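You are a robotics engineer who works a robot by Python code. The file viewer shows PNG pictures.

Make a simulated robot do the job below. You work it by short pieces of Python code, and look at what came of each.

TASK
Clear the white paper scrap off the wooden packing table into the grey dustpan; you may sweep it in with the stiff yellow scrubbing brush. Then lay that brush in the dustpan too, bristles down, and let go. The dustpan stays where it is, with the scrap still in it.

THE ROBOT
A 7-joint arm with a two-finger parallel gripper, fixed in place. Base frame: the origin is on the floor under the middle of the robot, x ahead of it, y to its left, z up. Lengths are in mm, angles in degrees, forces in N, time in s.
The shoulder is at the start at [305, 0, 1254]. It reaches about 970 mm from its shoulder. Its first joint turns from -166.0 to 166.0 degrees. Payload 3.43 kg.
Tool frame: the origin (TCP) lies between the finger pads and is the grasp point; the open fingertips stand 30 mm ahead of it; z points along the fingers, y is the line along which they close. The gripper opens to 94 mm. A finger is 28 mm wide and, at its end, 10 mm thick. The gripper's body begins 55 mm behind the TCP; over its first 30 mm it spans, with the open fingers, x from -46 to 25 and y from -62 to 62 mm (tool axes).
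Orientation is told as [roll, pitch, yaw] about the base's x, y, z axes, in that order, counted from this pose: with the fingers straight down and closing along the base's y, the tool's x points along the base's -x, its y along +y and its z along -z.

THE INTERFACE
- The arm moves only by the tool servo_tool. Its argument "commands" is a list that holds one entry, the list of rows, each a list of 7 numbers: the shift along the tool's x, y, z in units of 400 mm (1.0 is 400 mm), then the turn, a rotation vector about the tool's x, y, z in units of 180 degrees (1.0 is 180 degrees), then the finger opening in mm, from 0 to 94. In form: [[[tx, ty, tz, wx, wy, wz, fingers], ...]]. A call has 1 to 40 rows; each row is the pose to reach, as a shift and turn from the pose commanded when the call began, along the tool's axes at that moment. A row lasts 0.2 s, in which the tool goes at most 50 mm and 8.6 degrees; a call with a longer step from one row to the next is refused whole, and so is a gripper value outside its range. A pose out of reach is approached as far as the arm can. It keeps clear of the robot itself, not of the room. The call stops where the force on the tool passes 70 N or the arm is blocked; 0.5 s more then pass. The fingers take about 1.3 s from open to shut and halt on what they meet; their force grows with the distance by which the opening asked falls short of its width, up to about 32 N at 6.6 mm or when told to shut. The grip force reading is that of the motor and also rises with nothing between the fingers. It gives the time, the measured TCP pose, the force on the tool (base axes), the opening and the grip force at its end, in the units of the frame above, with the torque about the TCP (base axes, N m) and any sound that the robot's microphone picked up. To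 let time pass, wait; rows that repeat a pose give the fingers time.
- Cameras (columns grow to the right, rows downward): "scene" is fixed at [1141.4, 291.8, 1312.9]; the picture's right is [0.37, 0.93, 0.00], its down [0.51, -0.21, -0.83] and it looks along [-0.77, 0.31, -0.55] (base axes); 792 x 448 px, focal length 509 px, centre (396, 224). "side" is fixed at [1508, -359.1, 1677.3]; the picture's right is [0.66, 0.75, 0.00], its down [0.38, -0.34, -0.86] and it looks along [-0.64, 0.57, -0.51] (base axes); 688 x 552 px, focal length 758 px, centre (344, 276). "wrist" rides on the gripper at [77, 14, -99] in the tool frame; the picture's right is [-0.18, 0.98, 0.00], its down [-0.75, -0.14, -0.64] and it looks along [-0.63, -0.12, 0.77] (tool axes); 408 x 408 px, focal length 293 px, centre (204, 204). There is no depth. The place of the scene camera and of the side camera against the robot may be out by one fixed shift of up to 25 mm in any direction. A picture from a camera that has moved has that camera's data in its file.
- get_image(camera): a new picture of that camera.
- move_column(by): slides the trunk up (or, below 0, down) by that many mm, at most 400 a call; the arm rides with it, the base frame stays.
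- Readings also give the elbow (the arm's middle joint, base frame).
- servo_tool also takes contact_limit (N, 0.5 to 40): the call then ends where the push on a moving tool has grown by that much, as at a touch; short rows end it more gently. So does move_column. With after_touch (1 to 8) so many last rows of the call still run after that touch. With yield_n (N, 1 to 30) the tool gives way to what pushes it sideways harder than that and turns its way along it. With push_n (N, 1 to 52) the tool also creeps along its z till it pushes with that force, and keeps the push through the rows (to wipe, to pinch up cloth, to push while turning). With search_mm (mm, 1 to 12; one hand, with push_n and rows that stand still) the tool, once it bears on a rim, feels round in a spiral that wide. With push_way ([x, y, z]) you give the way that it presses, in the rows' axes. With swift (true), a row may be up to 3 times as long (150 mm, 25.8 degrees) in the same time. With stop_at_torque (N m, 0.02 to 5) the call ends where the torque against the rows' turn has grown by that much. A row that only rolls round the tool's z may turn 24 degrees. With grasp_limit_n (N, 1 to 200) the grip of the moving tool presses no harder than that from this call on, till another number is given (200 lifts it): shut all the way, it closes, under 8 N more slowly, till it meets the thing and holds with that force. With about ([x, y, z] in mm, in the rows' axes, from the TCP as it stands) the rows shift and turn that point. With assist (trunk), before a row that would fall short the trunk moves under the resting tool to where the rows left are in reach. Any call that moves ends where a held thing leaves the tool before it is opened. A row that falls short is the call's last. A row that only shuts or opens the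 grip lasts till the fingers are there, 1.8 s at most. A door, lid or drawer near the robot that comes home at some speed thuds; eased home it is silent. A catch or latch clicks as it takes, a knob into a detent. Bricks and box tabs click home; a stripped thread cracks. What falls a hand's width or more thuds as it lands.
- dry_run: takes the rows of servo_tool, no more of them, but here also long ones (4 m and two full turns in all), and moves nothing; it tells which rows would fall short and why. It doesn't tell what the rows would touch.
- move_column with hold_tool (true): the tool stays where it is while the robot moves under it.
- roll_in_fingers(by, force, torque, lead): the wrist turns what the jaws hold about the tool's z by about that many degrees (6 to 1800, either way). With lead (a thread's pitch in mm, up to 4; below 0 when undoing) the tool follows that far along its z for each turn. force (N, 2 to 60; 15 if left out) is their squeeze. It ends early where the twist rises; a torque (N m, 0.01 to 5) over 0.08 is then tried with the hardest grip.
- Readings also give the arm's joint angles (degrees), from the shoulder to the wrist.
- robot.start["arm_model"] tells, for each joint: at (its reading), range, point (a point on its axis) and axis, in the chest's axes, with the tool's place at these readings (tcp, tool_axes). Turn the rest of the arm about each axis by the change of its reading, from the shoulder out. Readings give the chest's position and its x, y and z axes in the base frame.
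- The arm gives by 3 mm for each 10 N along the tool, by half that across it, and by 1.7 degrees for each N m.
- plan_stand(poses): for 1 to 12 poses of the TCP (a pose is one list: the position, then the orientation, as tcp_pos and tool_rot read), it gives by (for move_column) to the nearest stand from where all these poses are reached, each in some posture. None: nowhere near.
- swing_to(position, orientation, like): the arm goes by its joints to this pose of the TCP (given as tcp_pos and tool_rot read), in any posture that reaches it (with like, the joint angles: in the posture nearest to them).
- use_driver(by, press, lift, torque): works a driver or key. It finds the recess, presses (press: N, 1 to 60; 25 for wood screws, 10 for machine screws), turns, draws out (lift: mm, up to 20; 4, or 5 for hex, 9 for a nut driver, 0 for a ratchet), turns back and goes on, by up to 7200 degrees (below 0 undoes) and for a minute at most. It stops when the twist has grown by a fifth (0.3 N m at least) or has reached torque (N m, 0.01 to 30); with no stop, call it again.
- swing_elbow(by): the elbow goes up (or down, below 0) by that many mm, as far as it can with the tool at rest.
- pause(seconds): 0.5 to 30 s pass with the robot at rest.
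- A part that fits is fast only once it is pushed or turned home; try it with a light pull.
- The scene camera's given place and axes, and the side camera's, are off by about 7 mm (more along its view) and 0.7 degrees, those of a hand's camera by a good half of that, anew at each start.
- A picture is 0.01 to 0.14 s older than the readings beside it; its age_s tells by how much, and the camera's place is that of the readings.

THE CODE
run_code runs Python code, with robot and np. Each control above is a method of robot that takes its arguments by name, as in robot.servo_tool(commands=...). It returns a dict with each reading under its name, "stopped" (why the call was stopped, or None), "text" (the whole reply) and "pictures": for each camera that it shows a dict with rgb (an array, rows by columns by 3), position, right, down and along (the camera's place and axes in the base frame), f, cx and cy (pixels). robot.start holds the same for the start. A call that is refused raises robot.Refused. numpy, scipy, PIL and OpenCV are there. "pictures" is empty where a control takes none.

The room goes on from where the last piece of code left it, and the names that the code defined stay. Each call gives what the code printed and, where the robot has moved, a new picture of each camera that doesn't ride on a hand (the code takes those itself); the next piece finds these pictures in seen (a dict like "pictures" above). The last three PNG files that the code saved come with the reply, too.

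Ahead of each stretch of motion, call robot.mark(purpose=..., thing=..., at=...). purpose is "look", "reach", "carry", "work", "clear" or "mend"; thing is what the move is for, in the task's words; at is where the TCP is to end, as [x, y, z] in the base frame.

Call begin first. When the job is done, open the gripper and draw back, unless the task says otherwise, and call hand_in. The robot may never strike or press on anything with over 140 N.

Request:
begin()

```text
The code runs in /workdir/runs/start0.
t: 0.0
tcp_pos: [301.3, 628.8, 1078.1]
tool_rot: [-0.2, 0.2, 0.0]
wrist_force: [0.5, 0.2, 0.7]
wrist_torque: [0.02, 0.0, -0.02]
finger_gap: 93.9
gripper_force: 0.1
joint angles: [-122.7, 71.9, 59.9, 81.5, -65.3, -115.2, 51.7]
elbow: [125.4, 344.0, 1146.5]
trunk travel left (down, up): [-369.0, 121.0]
chest position: [306.2, 1.7, 1254.7]
chest axes: [[1.0, 0.0, -0.0009], [0.0, 1.0, -0.0014], [0.0009, 0.0014, 1.0]]
at 0 s; pictures: scene, side
```

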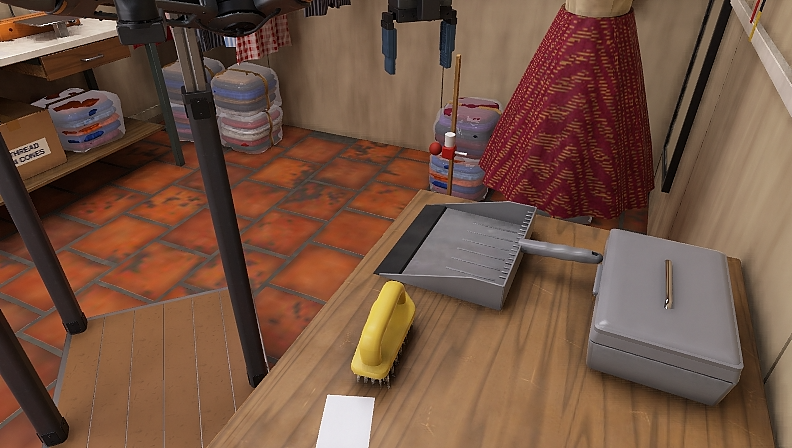

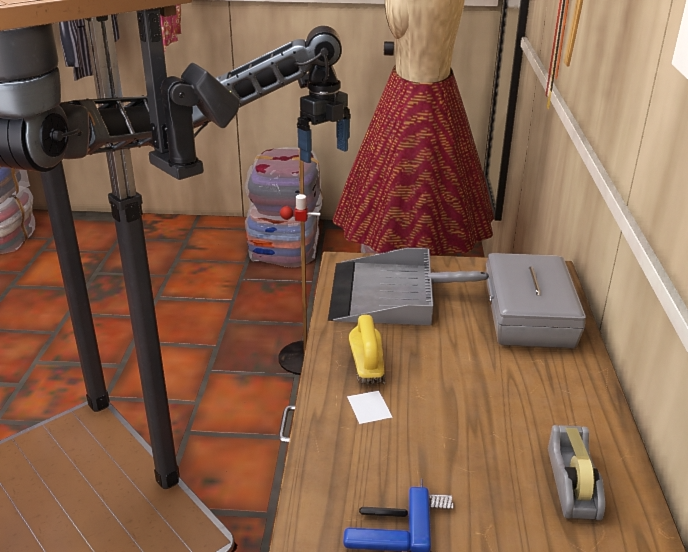

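```python
from PIL import Image
import cv2
print(robot.start.keys())
print(robot.start['arm_model'])
P=robot.start['pictures']
for k,v in P.items():
    print(k,{a:b for a,b in v.items() if a!='rgb'})
def crop(img,box,s,name):
    x0,y0,x1,y1=box
    im=Image.fromarray(img).crop(box).resize(((x1-x0)*s,(y1-y0)*s),Image.BICUBIC)
    im.save(name)
crop(P['scene']['rgb'],(300,180,630,448),4,'a.png')
crop(P['side']['rgb'],(290,230,520,450),5,'b.png')
w=robot.get_image(camera='wrist')
print(w.keys())
Image.fromarray(w['pictures']['wrist']['rgb']).resize((816,816)).save('c.png')
```

```text
dict_keys(['stopped', 'text', 't', 'tcp_pos', 'tool_rot', 'wrist_force', 'wrist_torque', 'finger_gap', 'gripper_force', 'joint angles', 'elbow', 'trunk travel left (down, up)', 'chest position', 'chest axes', 'pictures', 'arm_model'])
{'at': [-122.65, 71.94, 59.85, 81.46, -65.31, -115.2, 51.71], 'range': [[-164.0, 164.0], [-84.0, 124.0], [-147.0, 147.0], [2.0, 147.0], [-164.0, 164.0], [-115.0, 115.0], [-172.0, 172.0]], 'point': [[-1.2, -1.9, 101.1], [-1.1, -1.8, 1.1], [-63.0, 95.0, -36.3], [-182.5, 344.1, -104.8], [-142.0, 452.7, -70.6], [-5.8, 625.0, 33.2], [-5.8, 625.1, -36.8]], 'axis': [[0.0009, 0.0014, -1.0], [0.842, 0.5396, 0.0015], [-0.5127, 0.8009, -0.3093], [0.5682, 0.0464, -0.8216], [0.5604, 0.7093, 0.4276], [0.7848, -0.6197, -0.0006], [0.0008, 0.0019, -1.0]], 'slides': [False, False, False, False, False, False, False], 'tcp': [-5.7, 625.4, -171.8], 'tool_axes': [[-1.0, 0.0001, -0.0008], [0.0001, 1.0, 0.0019], [0.0008, 0.0019, -1.0]]}
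scene {'position': array([1141.4,  291.8, 1312.9]), 'right': array([0.3703, 0.9289, 0.    ]), 'down': array([ 0.5146, -0.2051, -0.8326]), 'along': array([-0.7734,  0.3083, -0.5539]), 'f': 509.0, 'cx': 396.0, 'cy': 224.0, 'age_s': 0.048}
wrist {'position': array([ 224.8,  643.8, 1179.6]), 'right': array([ 0.1842,  0.9829, -0.0016]), 'down': array([ 0.7543, -0.1403,  0.6414]), 'along': array([ 0.6302, -0.1193, -0.7672]), 'f': 293.0, 'cx': 204.0, 'cy': 204.0, 'age_s': 0.032}
side {'position': array([1508. , -359.1, 1677.3]), 'right': array([0.6613, 0.7501, 0.    ]), 'down': array([ 0.3831, -0.3377, -0.8598]), 'along': array([-0.6449,  0.5685, -0.5107]), 'f': 758.3, 'cx': 344.0, 'cy': 276.0, 'age_s': 0.047}
dict_keys(['stopped', 'text', 'taken', 'pictures'])
at 0 s; pictures: a.png, b.png, c.png
```

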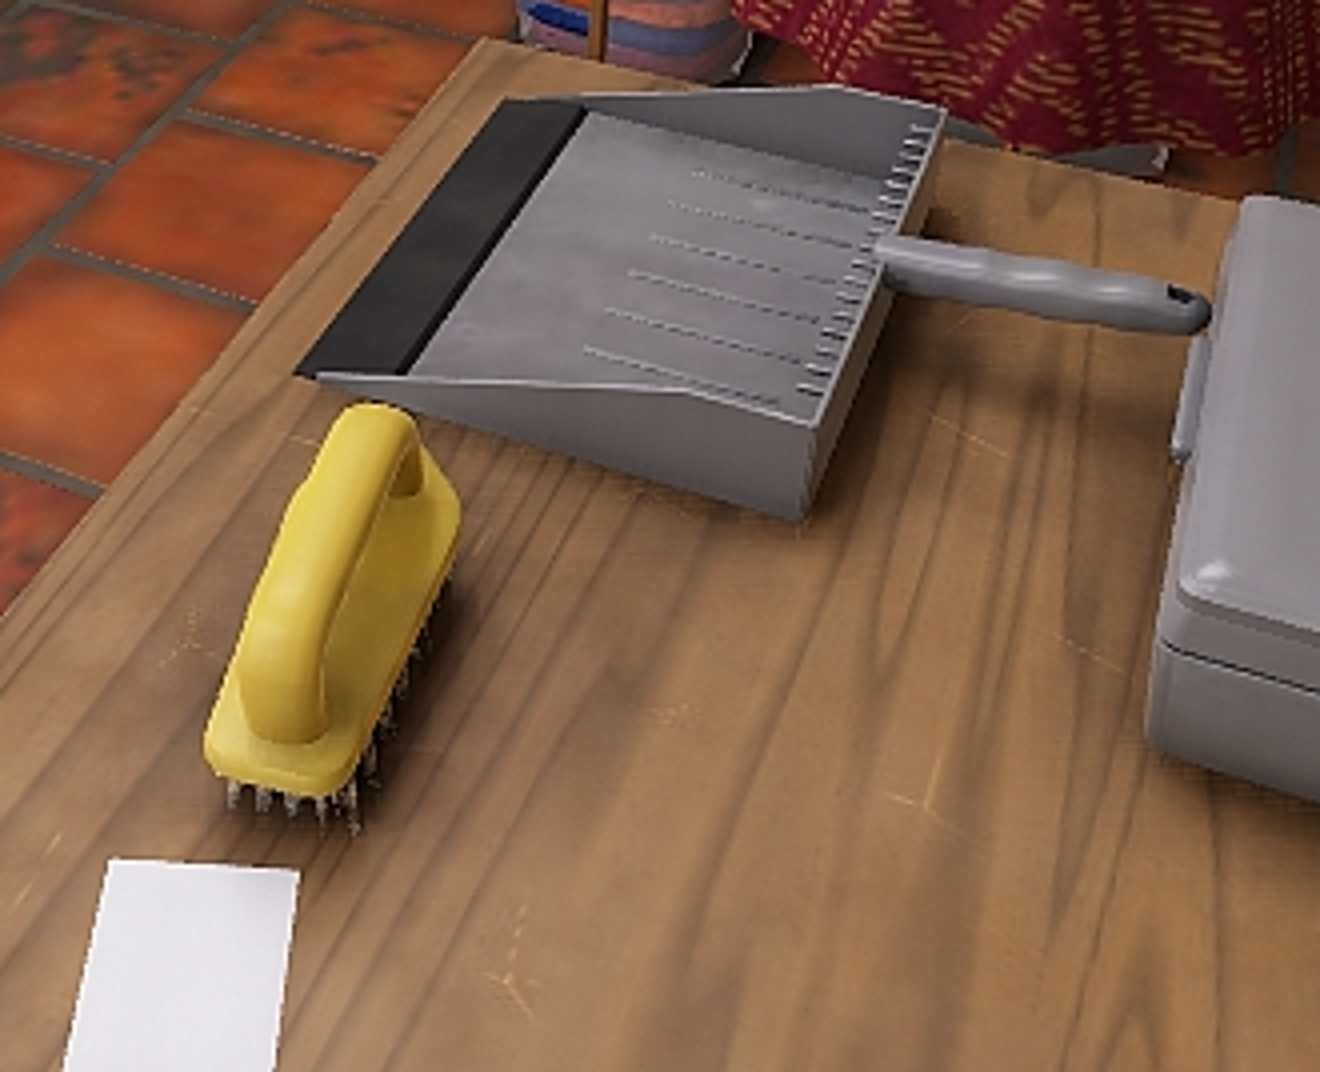

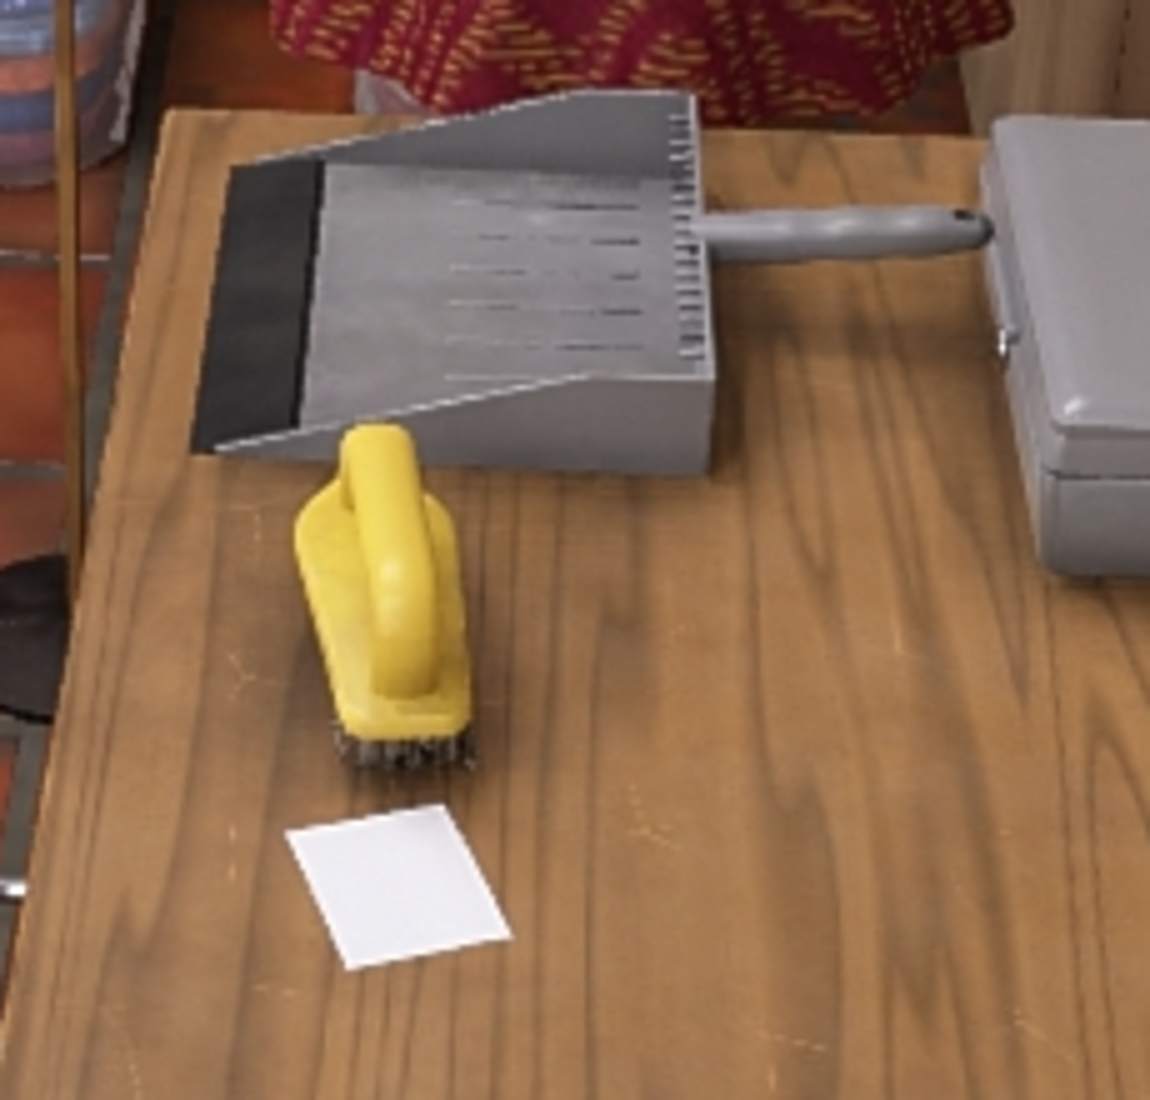

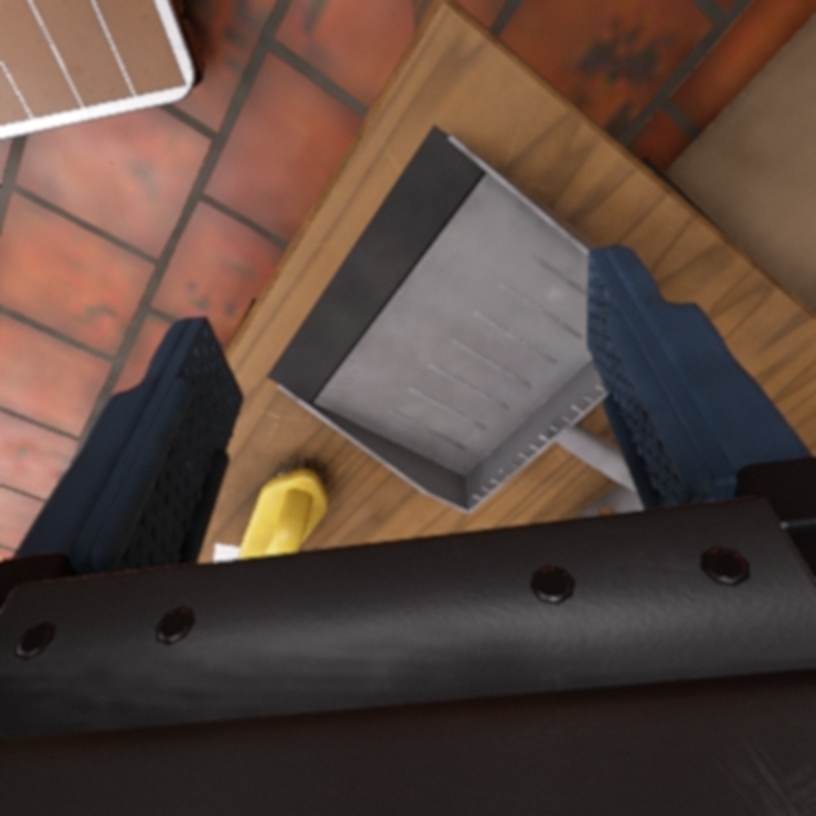

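```python
P0={k:dict(v) for k,v in P.items()}
def ray(c,uv):
    d=c['along']+c['right']*(uv[0]-c['cx'])/c['f']+c['down']*(uv[1]-c['cy'])/c['f']
    return np.array(c['position'],float),d/np.linalg.norm(d)
def tri(obs):
    A=np.zeros((3,3));b=np.zeros(3)
    rs=[ray(c,uv) for c,uv in obs]
    for o,d in rs:
        M=np.eye(3)-np.outer(d,d);A+=M;b+=M@o
    p=np.linalg.solve(A,b)
    return p,[round(float(np.linalg.norm(np.cross(p-o,d))),1) for o,d in rs]
def onz(c,uv,z):
    o,d=ray(c,uv);return o+d*(z-o[2])/d[2]
def proj(c,p):
    q=np.array(p,float)-c['position']
    return np.array([c['cx']+c['f']*(q@c['right'])/(q@c['along']),c['cy']+c['f']*(q@c['down'])/(q@c['along'])])
A=lambda x,y:(300+x/4,180+y/4)
B=lambda x,y:(290+x/5,230+y/5)
W=lambda x,y:(x/2,y/2)
pts={'tablecorner':(A(483,39),B(167,110),W(447,0)),
'lip_far':(A(503,99),B(232,167),W(435,126)),
'lip_near':(A(295,374),B(191,452),W(270,376)),
'lipin_far':(A(590,110),B(326,163),W(485,174)),
'back_near_top':(A(813,425),B(714,377),W(470,511)),
'back_near_bot':(A(802,519),B(708,473),None),
'back_far_top':(A(946,109),B(694,93),None),
'paper1':(A(110,859),B(286,832),W(215,544)),
'paper2':(A(300,871),B(443,805),None),
'handle_end':(A(1210,312),B(993,228),None),
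'hole':(A(1180,295),B(964,214),None),
}
for k,(a,b,w) in pts.items():
    print(k,*[np.round(x,1) for x in tri([(P0['scene'],a),(P0['side'],b)])], *([np.round(x,1) for x in tri([(P0['scene'],a),(P0['side'],b),(P0['wrist'],w)])] if w else []))
crop(P['scene']['rgb'],(360,0,480,90),8,'a.png')
crop(P['side']['rgb'],(280,80,370,175),8,'b.png')
for k in ['scene','side']:
    for s in (-1,1):
        print(k,proj(P0[k],[301.3,628.8+s*52,1048.1]))
```

```text
tablecorner [188.4 734.8 722. ] [8.4 8.4] [269.1 674.1 777.4] [22.4 10.4 16.7]
lip_far [268.8 710.3 731.9] [8.5 8.5] [333.7 657.5 779.6] [21.1  9.3 17.3]
lip_near [471.  514.7 750. ] [9.6 9.6] [501.5 488.1 780.3] [19.5  7.1 15.8]
lipin_far [292.5 752.1 728.7] [8.4 8.4] [368.5 686.8 785.1] [22.5 10.  18.8]
back_near_top [632.3 670.4 800.3] [10.7 10.7] [658.6 635.8 826.9] [17.5 10.3 16. ]
back_near_bot [636.  668.  754.8] [10.9 10.9]
back_far_top [397.  907.4 754.6] [9.1 9.1]
paper1 [703.2 366.3 767. ] [9.6 9.6] [710.1 353.1 780.9] [17.9  5.8 16.5]
paper2 [729.6 421.8 766.2] [9.8 9.8]
handle_end [609.7 886.4 778.6] [11.3 11.3]
hole [598.4 878.7 783.1] [12. 12.]
scene [369.31878708  68.41328372]
scene [423.91426643  62.00889326]
side [299.3959324  165.68717535]
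side [335.94402319 153.79282869]
at 0 s; pictures: a.png, b.png
```

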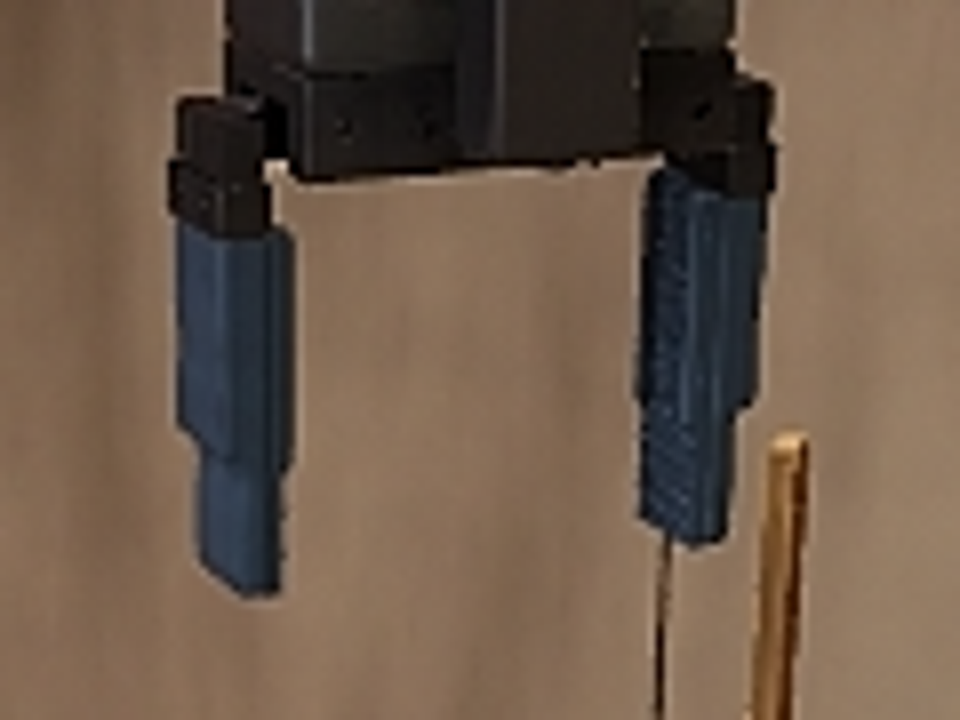

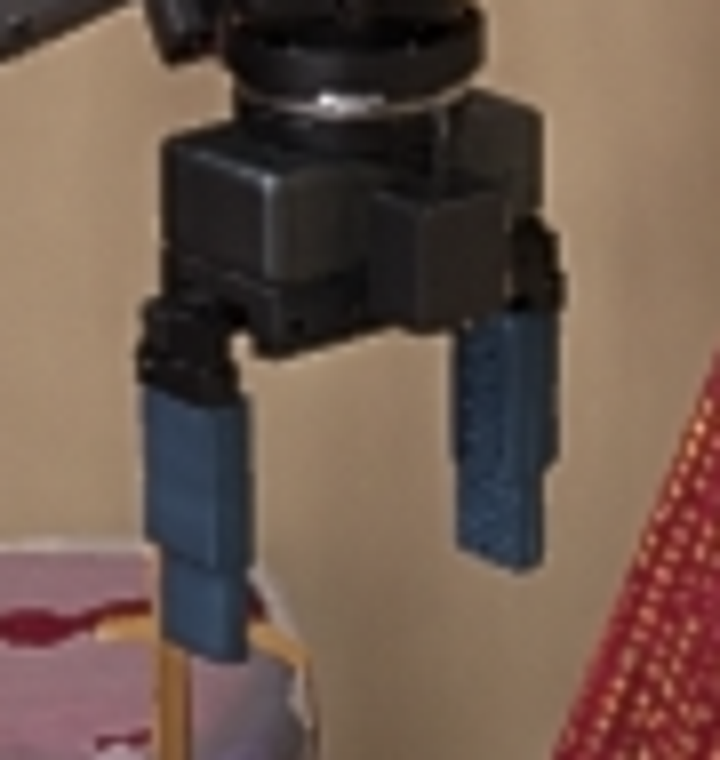

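```python
from PIL import ImageDraw
def gcrop(img,box,s,name=None,step=10,marks=None,gamma=1.0):
    x0,y0,x1,y1=box
    if gamma!=1: img=(255*(img/255.)**gamma).astype(np.uint8)
    im=Image.fromarray(img).crop(box).resize(((x1-x0)*s,(y1-y0)*s),Image.BICUBIC)
    d=ImageDraw.Draw(im)
    for x in range((x0//step+1)*step,x1,step):
        d.line([((x-x0)*s,0),((x-x0)*s,8)],fill=(0,255,0)); d.text(((x-x0)*s+2,8),str(x),fill=(0,255,0))
    for y in range((y0//step+1)*step,y1,step):
        d.line([(0,(y-y0)*s),(8,(y-y0)*s)],fill=(0,255,0)); d.text((10,(y-y0)*s-5),str(y),fill=(0,255,0))
    if marks is not None:
        for u,v in marks:
            X,Y=(u-x0)*s,(v-y0)*s
            d.line([(X-5,Y),(X+5,Y)],fill=(255,0,0));d.line([(X,Y-5),(X,Y+5)],fill=(255,0,0))
    if name: im.save(name)
    return im
gcrop(P0['wrist']['rgb'],(70,0,370,300),4,'a.png',20,gamma=0.7)
gcrop(P0['scene']['rgb'],(560,200,780,420),5,'b.png',20)
gcrop(P0['side']['rgb'],(460,230,620,370),7,'c.png',20)
```

```text
at 0 s; pictures: a.png, b.png, c.png
```

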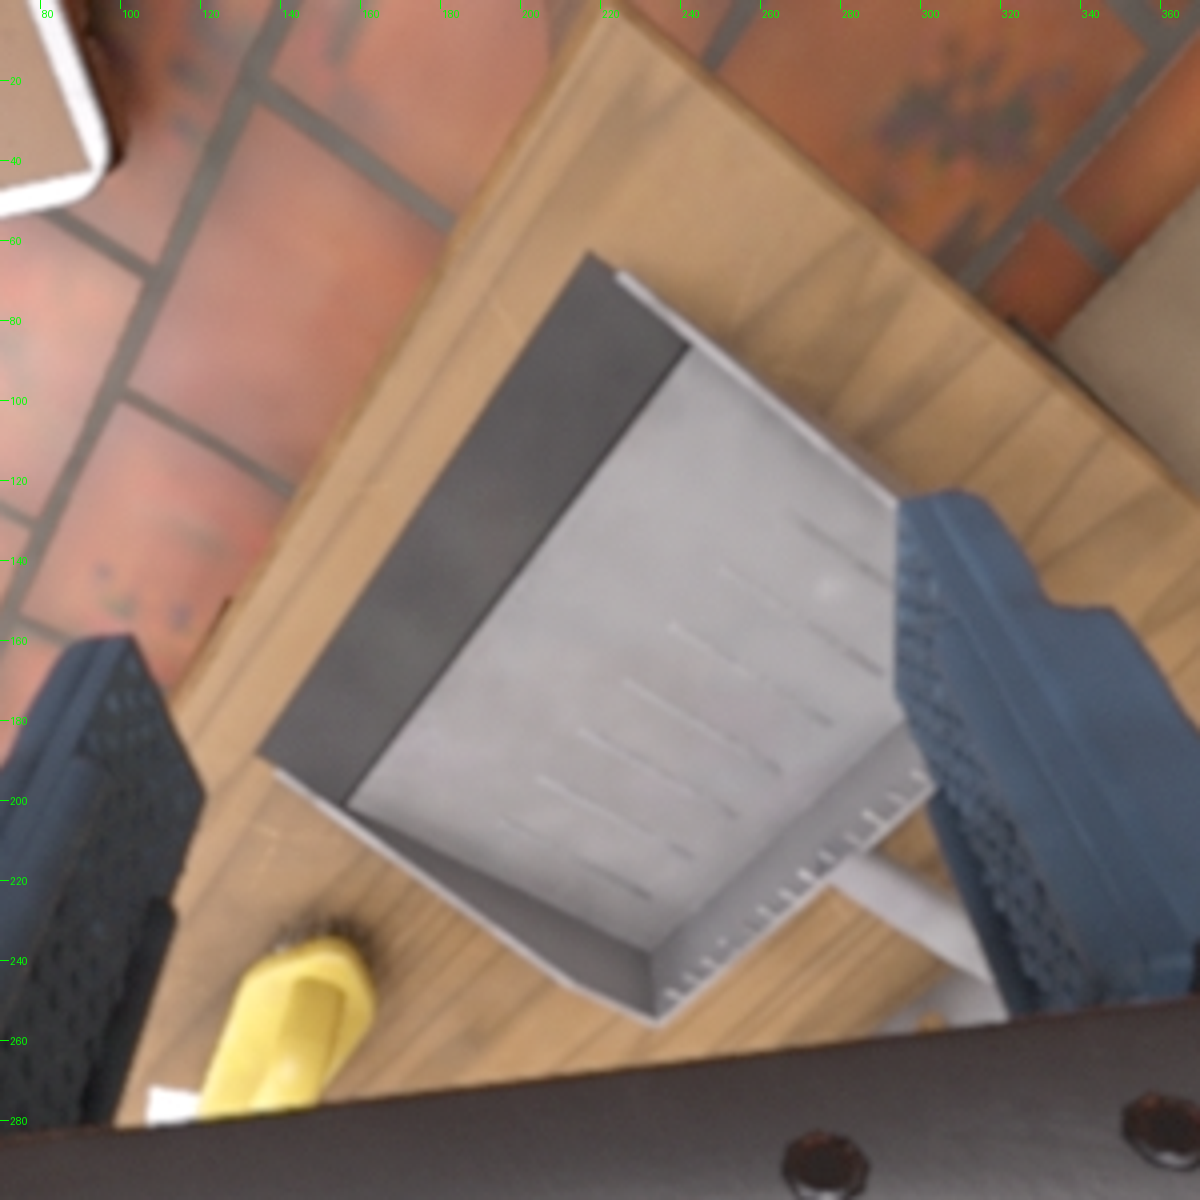

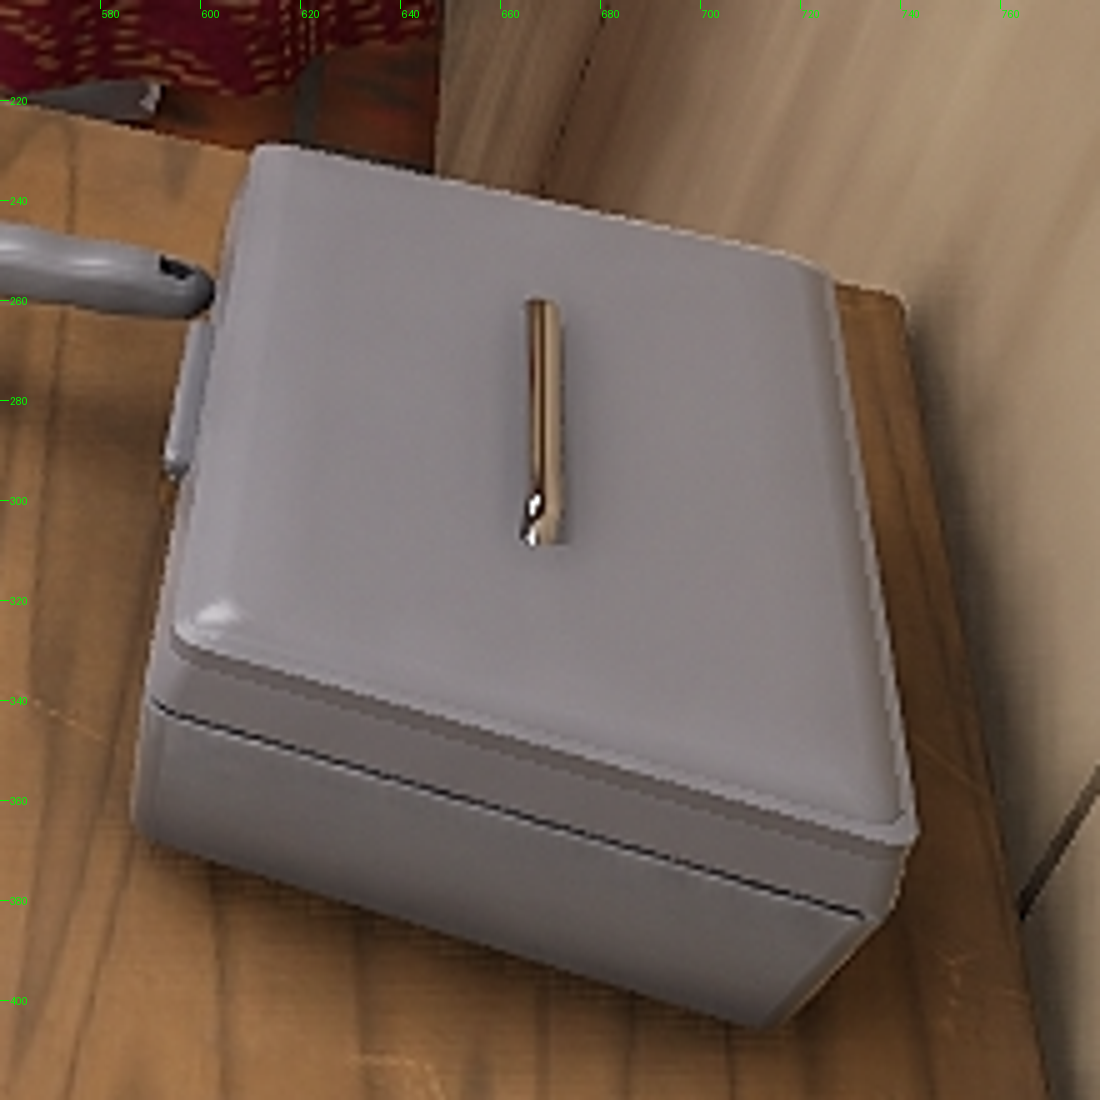

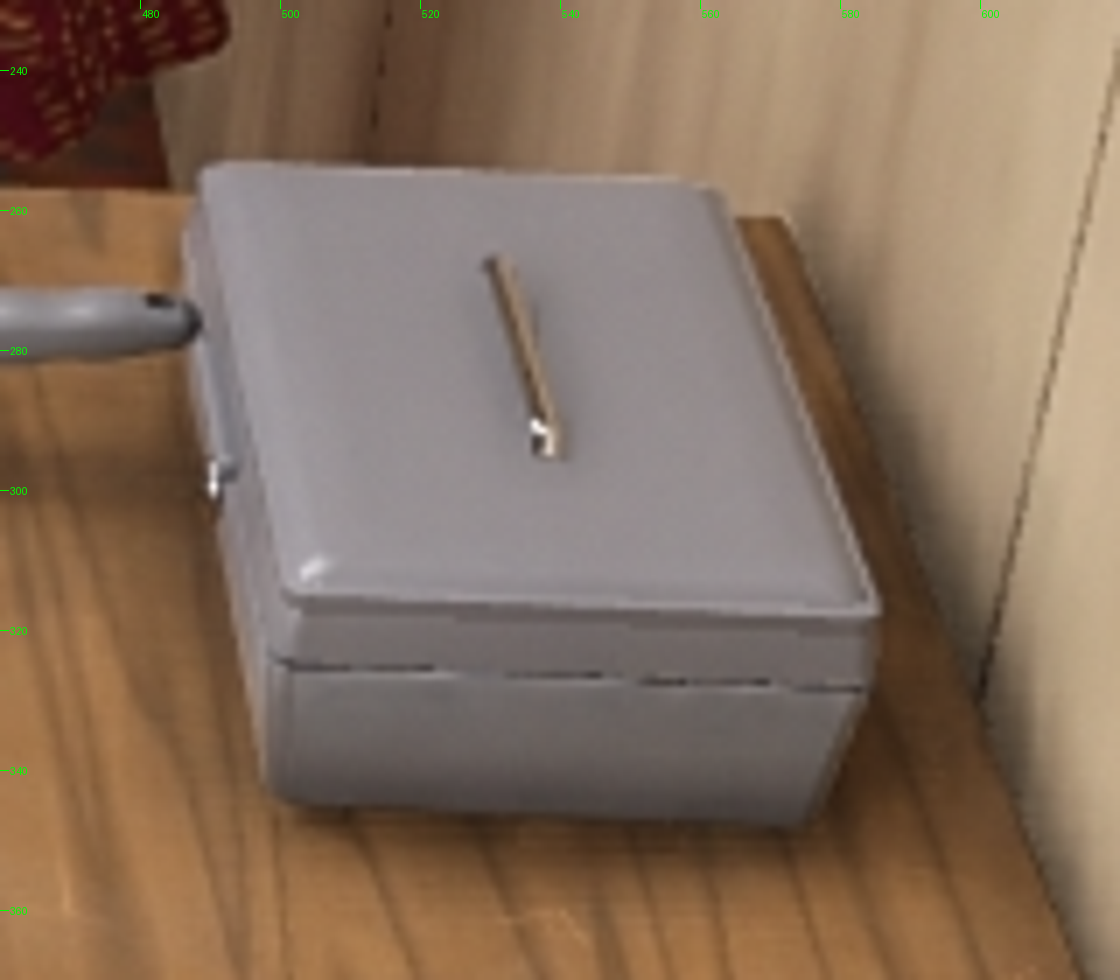

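```python
from scipy.optimize import least_squares
from scipy.spatial.transform import Rotation as Rot
R0=np.diag([-1.,1,-1])
def toolR(rpy): return Rot.from_euler('xyz',rpy,degrees=True).as_matrix()@R0
W4=lambda x,y:(70+x/4,y/4)
A5=lambda x,y:(560+x/5,200+y/5)
B7=lambda x,y:(460+x/7,230+y/7)
cams={'scene':P0['scene'],'side':P0['side'],'w0':P0['wrist']}
# name: (kind, {cam:uv})
F={'tablecorner':('t',{'scene':A(483,39),'side':B(167,110),'w0':W4(615,3)}),
'tablecorner2':('t',{'scene':A5(903,294),'side':B7(781,218)}),
'lip_far':('t',{'scene':A(503,99),'side':B(232,167),'w0':W4(589,250)}),
'lip_near':('t',{'scene':A(295,374),'side':B(191,452),'w0':W4(256,752)}),
'lipin_far':('f',{'scene':A(588,108),'side':B(325,161),'w0':W4(692,345)}),
'back_near_top':('f',{'scene':A(813,425),'side':B(714,377),'w0':W4(658,1025)}),
'knee_near':('f',{'scene':A(687,390),'side':B(590,376),'w0':W4(570,987)}),
'back_near_bot':('t',{'scene':A(802,519),'side':B(708,473)}),
'back_far_top':('f',{'scene':A(946,109),'side':B(694,93)}),
'knee_far':('f',{'scene':A(836,86),'side':B(580,91)}),
'paper1':('t',{'scene':A(110,859),'side':B(286,832),'w0':W4(149,1087)}),
'paper2':('t',{'scene':A(300,871),'side':B(443,805)}),
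'hole':('f',{'scene':A5(176,268),'side':B7(158,301)}),
'boxh':('f',{'scene':A5(541,301),'side':B7(498,258)}),
'scr1':('t',{'scene':A(513,980),'side':B(240,682)}),
'ball':('f',{'scene':(436,148.5),'side':(286.5,213)}),
}
del F['scr1']
known=[('scene',np.array([301.2,628.7-52,1048.3]),(389.75,72.7)),('scene',np.array([301.2,628.7+52,1047.9]),(445.4,66.5)),
('side',np.array([301.2,628.7-52,1048.3]),(305.4,161.5)),('side',np.array([301.2,628.7+52,1047.9]),(342.5,150.4))]
def adj(c,p,wrist=False):
    c=dict(c)
    M=np.array([c['right'],c['down'],c['along']]).T
    Rm=M@Rot.from_rotvec(np.radians(p[3:6])).as_matrix()
    c['position']=np.array(c['position'])+(M@p[:3] if wrist else p[:3])
    c['right'],c['down'],c['along']=Rm.T
    return c
def BA(verbose=True):
    names=list(F)
    x0=np.r_[np.zeros(18),780]
    for n in names:
        obs=[(cams[k],uv) for k,uv in F[n][1].items()]
        x0=np.r_[x0,tri(obs)[0] if len(obs)>1 else onz(*obs[0],780)]
    def cs(x):
        return {k:adj(c,x[0:6]) if k=='scene' else adj(c,x[6:12]) if k=='side' else adj(c,x[12:18],True) for k,c in cams.items()}
    def res(x):
        C=cs(x);r=[x[0:3]/15,x[3:6]/0.5,x[6:9]/15,x[9:12]/0.5,x[12:15]/2.5,x[15:18]/0.3]
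        for i,n in enumerate(names):
            p=x[19+3*i:22+3*i]
            for k,uv in F[n][1].items(): r.append((proj(C[k],p)-uv)/0.6)
            if F[n][0]=='t': r.append([(p[2]-x[18])/0.7])
        for k,p,uv in known: r.append((proj(C[k],p)-uv)/0.6)
        return np.concatenate(r)
    s=least_squares(res,x0,loss='soft_l1',f_scale=2)
    C=cs(s.x);X={n:s.x[19+3*i:22+3*i] for i,n in enumerate(names)}
    cov=np.linalg.inv(s.jac.T@s.jac)
    if verbose:
        print(np.round(s.x[:19],2),'sd z',np.sqrt(cov[18,18]),s.cost)
        for n in names: print(n,np.round(X[n],1),{k:np.round(proj(C[k],X[n])-uv,1).tolist() for k,uv in F[n][1].items()})
        for k,p,uv in known: print(k,np.round(proj(C[k],p)-uv,1))
    return C,X,s.x
C,X,xs=BA()
ZT=xs[18]
def ortho(c,img,z,box,s=2,name=None,step=50):
    x0,x1,y0,y1=box
    xx,yy=np.meshgrid(x0+(np.arange((x1-x0)*s)+.5)/s,y1-(np.arange((y1-y0)*s)+.5)/s)
    q=np.stack([xx,yy,np.full_like(xx,z)],-1)-c['position']
    d=q@c['along']
    u=c['cx']+c['f']*(q@c['right'])/d-.5;v=c['cy']+c['f']*(q@c['down'])/d-.5
    im=Image.fromarray(cv2.remap(img,u.astype('f4'),v.astype('f4'),cv2.INTER_CUBIC))
    dr=ImageDraw.Draw(im)
    for x in range((x0//step+1)*step,x1,step):
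        dr.text(((x-x0)*s+2,2),str(x),fill=(0,255,0))
        for y in range((y0//step+1)*step,y1,step):
            U,V=(x-x0)*s,(y1-y)*s
            dr.line([(U-4,V),(U+4,V)],fill=(0,255,0));dr.line([(U,V-4),(U,V+4)],fill=(0,255,0))
    for y in range((y0//step+1)*step,y1,step): dr.text((2,(y1-y)*s),str(y),fill=(0,255,0))
    if name: im.save(name)
    return im
for k,n in zip(['scene','side','w0'],'abc'): ortho(C[k],C[k]['rgb'],ZT,(230,850,250,900),2,n+'.png')
```

```text
[-2.0360e+01 -1.7080e+01 -1.5900e+00  3.4000e-01 -8.0000e-01 -1.9000e-01
 -1.5510e+01 -1.0450e+01 -7.6100e+00 -1.1000e-01  1.5000e-01 -4.0000e-02
 -4.4000e-01 -3.6000e-01 -3.1000e-01  1.1000e-01  1.6000e-01 -1.6000e-01
  7.8227e+02] sd z 2.4482223454489853 10.7900705209904
tablecorner [262.4 657.8 782. ] {'scene': [0.4, -0.4], 'side': [0.9, -0.2], 'w0': [-0.6, -0.1]}
tablecorner2 [ 683.3 1068.6  782.3] {'scene': [-0.2, 0.1], 'side': [0.3, -0.2]}
lip_far [324.6 641.5 782.4] {'scene': [0.2, 0.1], 'side': [-0.3, 0.1], 'w0': [0.0, -0.0]}
lip_near [493.5 473.2 782.4] {'scene': [0.1, -0.0], 'side': [0.1, 0.2], 'w0': [-0.1, -0.1]}
lipin_far [357.6 670.7 789.2] {'scene': [-0.6, 0.1], 'side': [-0.2, -0.0], 'w0': [0.5, 0.2]}
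back_near_top [644.5 622.6 828.5] {'scene': [0.4, -0.2], 'side': [-0.5, 0.4], 'w0': [-0.1, 0.1]}
knee_near [610.9 587.6 829.1] {'scene': [-0.4, 0.1], 'side': [0.3, -0.2], 'w0': [0.1, -0.0]}
back_near_bot [645.1 623.  782.3] {'scene': [0.2, 0.1], 'side': [-0.4, 0.0]}
back_far_top [479.3 789.2 832.1] {'scene': [0.0, -0.2], 'side': [0.0, 0.2]}
knee_far [435.2 760.  825.8] {'scene': [0.0, -0.1], 'side': [0.0, 0.1]}
paper1 [701.  340.9 782.4] {'scene': [-0.1, 0.0], 'side': [-0.0, 0.0], 'w0': [0.2, -0.1]}
paper2 [726.7 394.9 782.2] {'scene': [-0.1, 0.1], 'side': [0.1, -0.3]}
hole [637.1 789.1 837.3] {'scene': [-0.0, -0.1], 'side': [0.1, 0.2]}
boxh [727.1 830.9 876.5] {'scene': [0.1, 0.1], 'side': [-0.1, -0.1]}
ball [-264.2  942.4  600.6] {'scene': [-0.0, 0.0], 'side': [0.0, -0.0]}
scene [0.4 0.1]
scene [-0.5  0. ]
side [0.2 0.2]
side [-0.4 -0.4]
at 0 s; pictures: a.png, b.png, c.png
```

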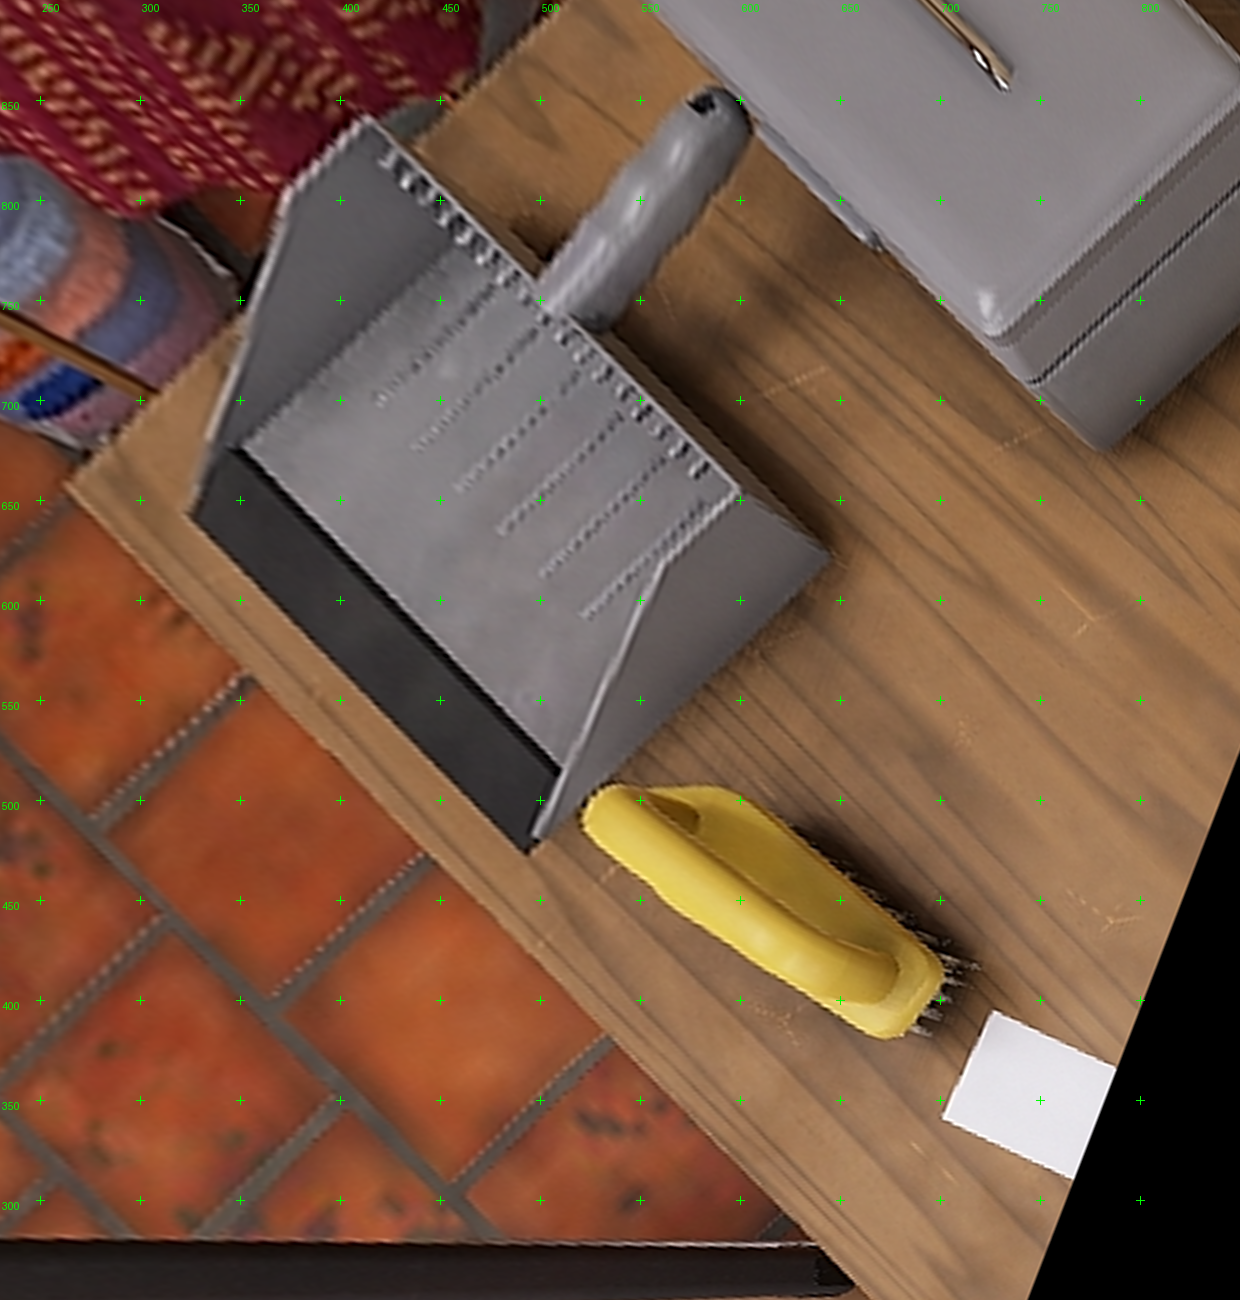

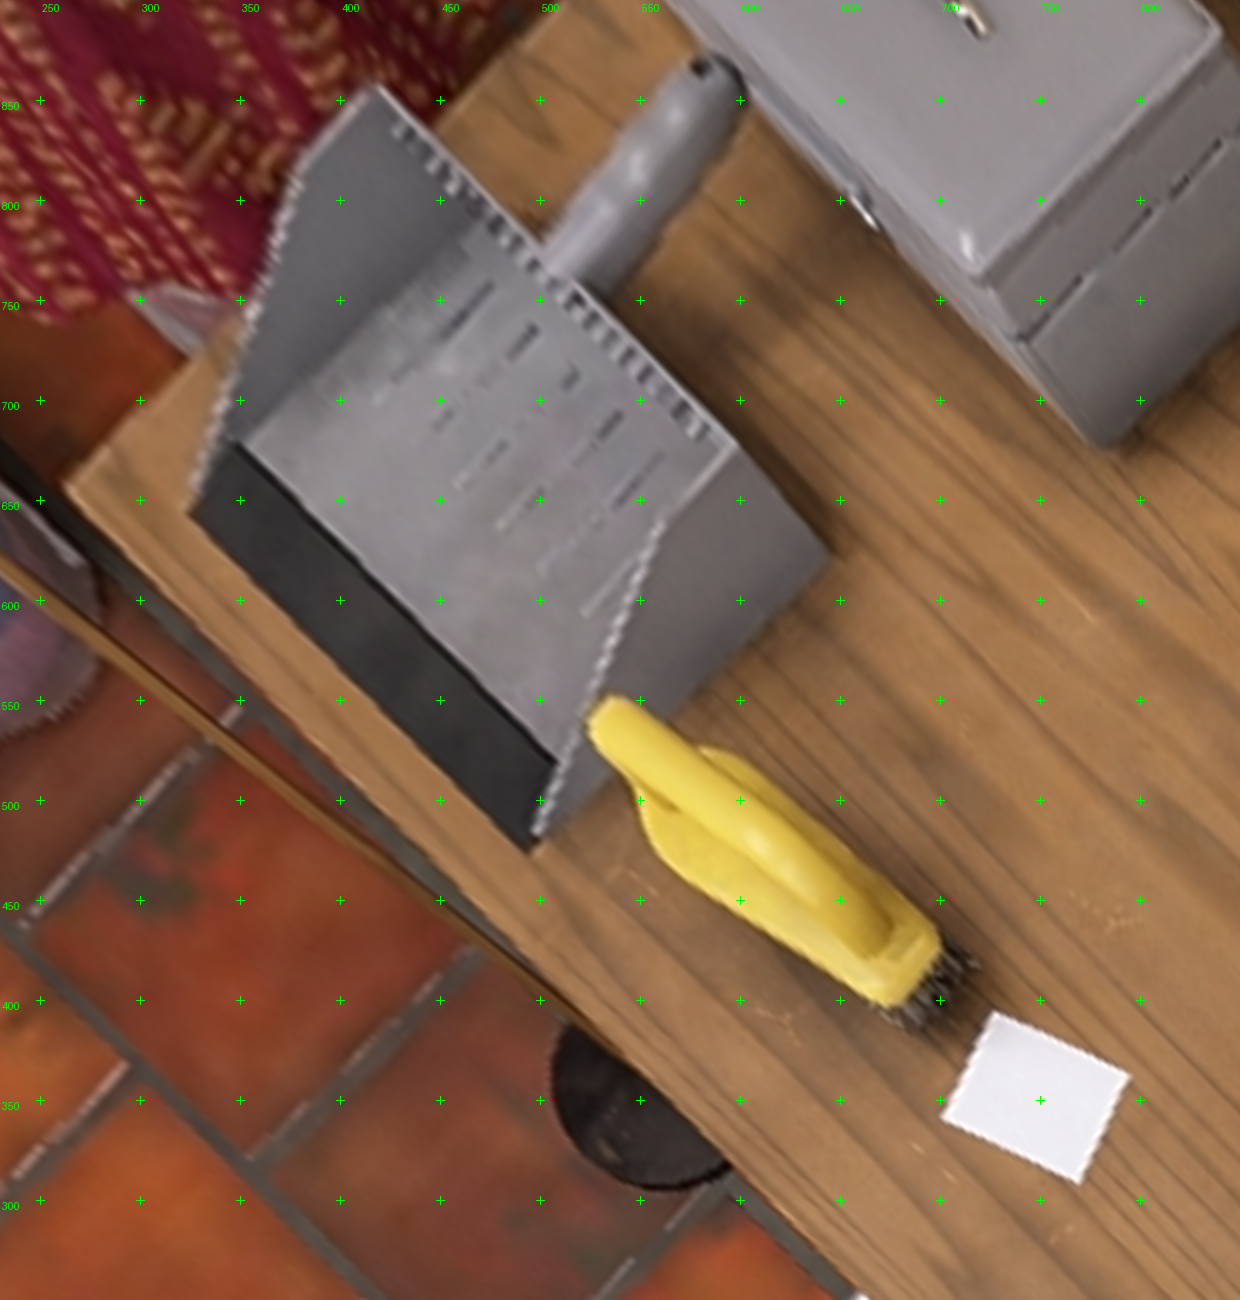

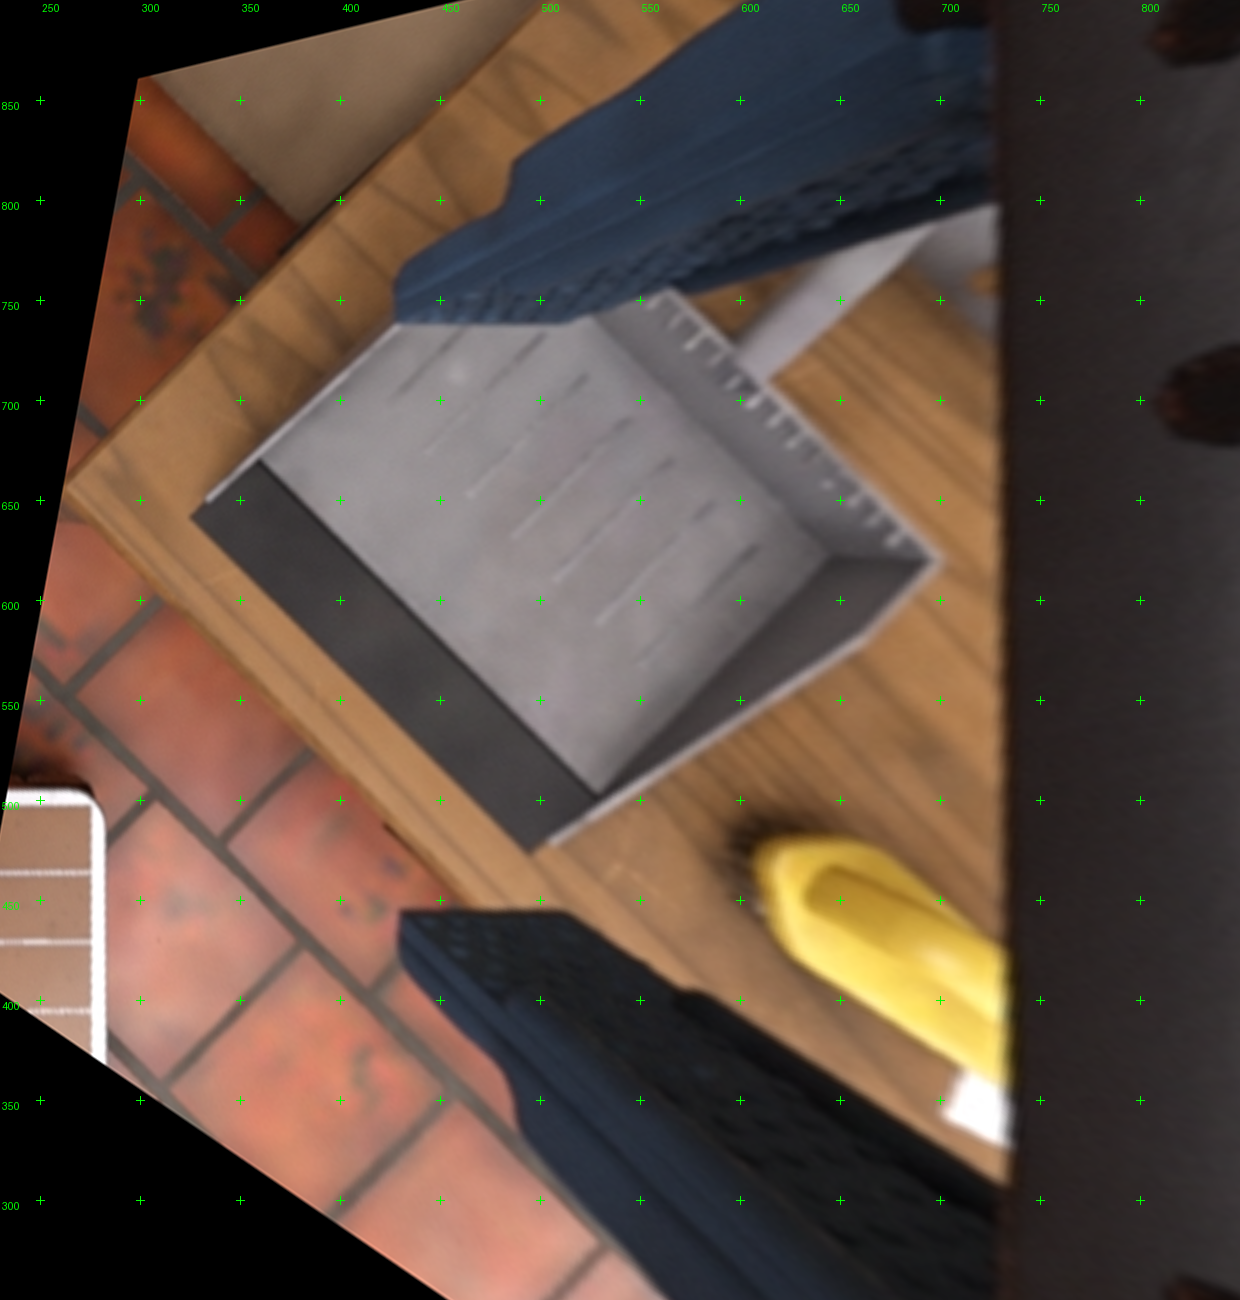

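```python
def avg(cam,n=6):
    ps=[robot.get_image(camera=cam)['pictures'][cam] for i in range(n)]
    c=dict(ps[-1]);c['rgb']=np.mean([p['rgb'] for p in ps],0).round().astype(np.uint8)
    print(cam,np.std([p['rgb'].astype(float) for p in ps],0).mean())
    return c
sc=avg('scene',3);sd=avg('side',3)
gcrop(sc['rgb'],(305,340,425,448),10,'a.png',10)
gcrop(sc['rgb'],(335,240,455,400),7,'b.png',10)
gcrop(sd['rgb'],(320,300,420,435),8,'c.png',10)
```

```text
scene 0.5356730649141206
side 0.5439574683748566
at 0 s; pictures: a.png, b.png, c.png
```

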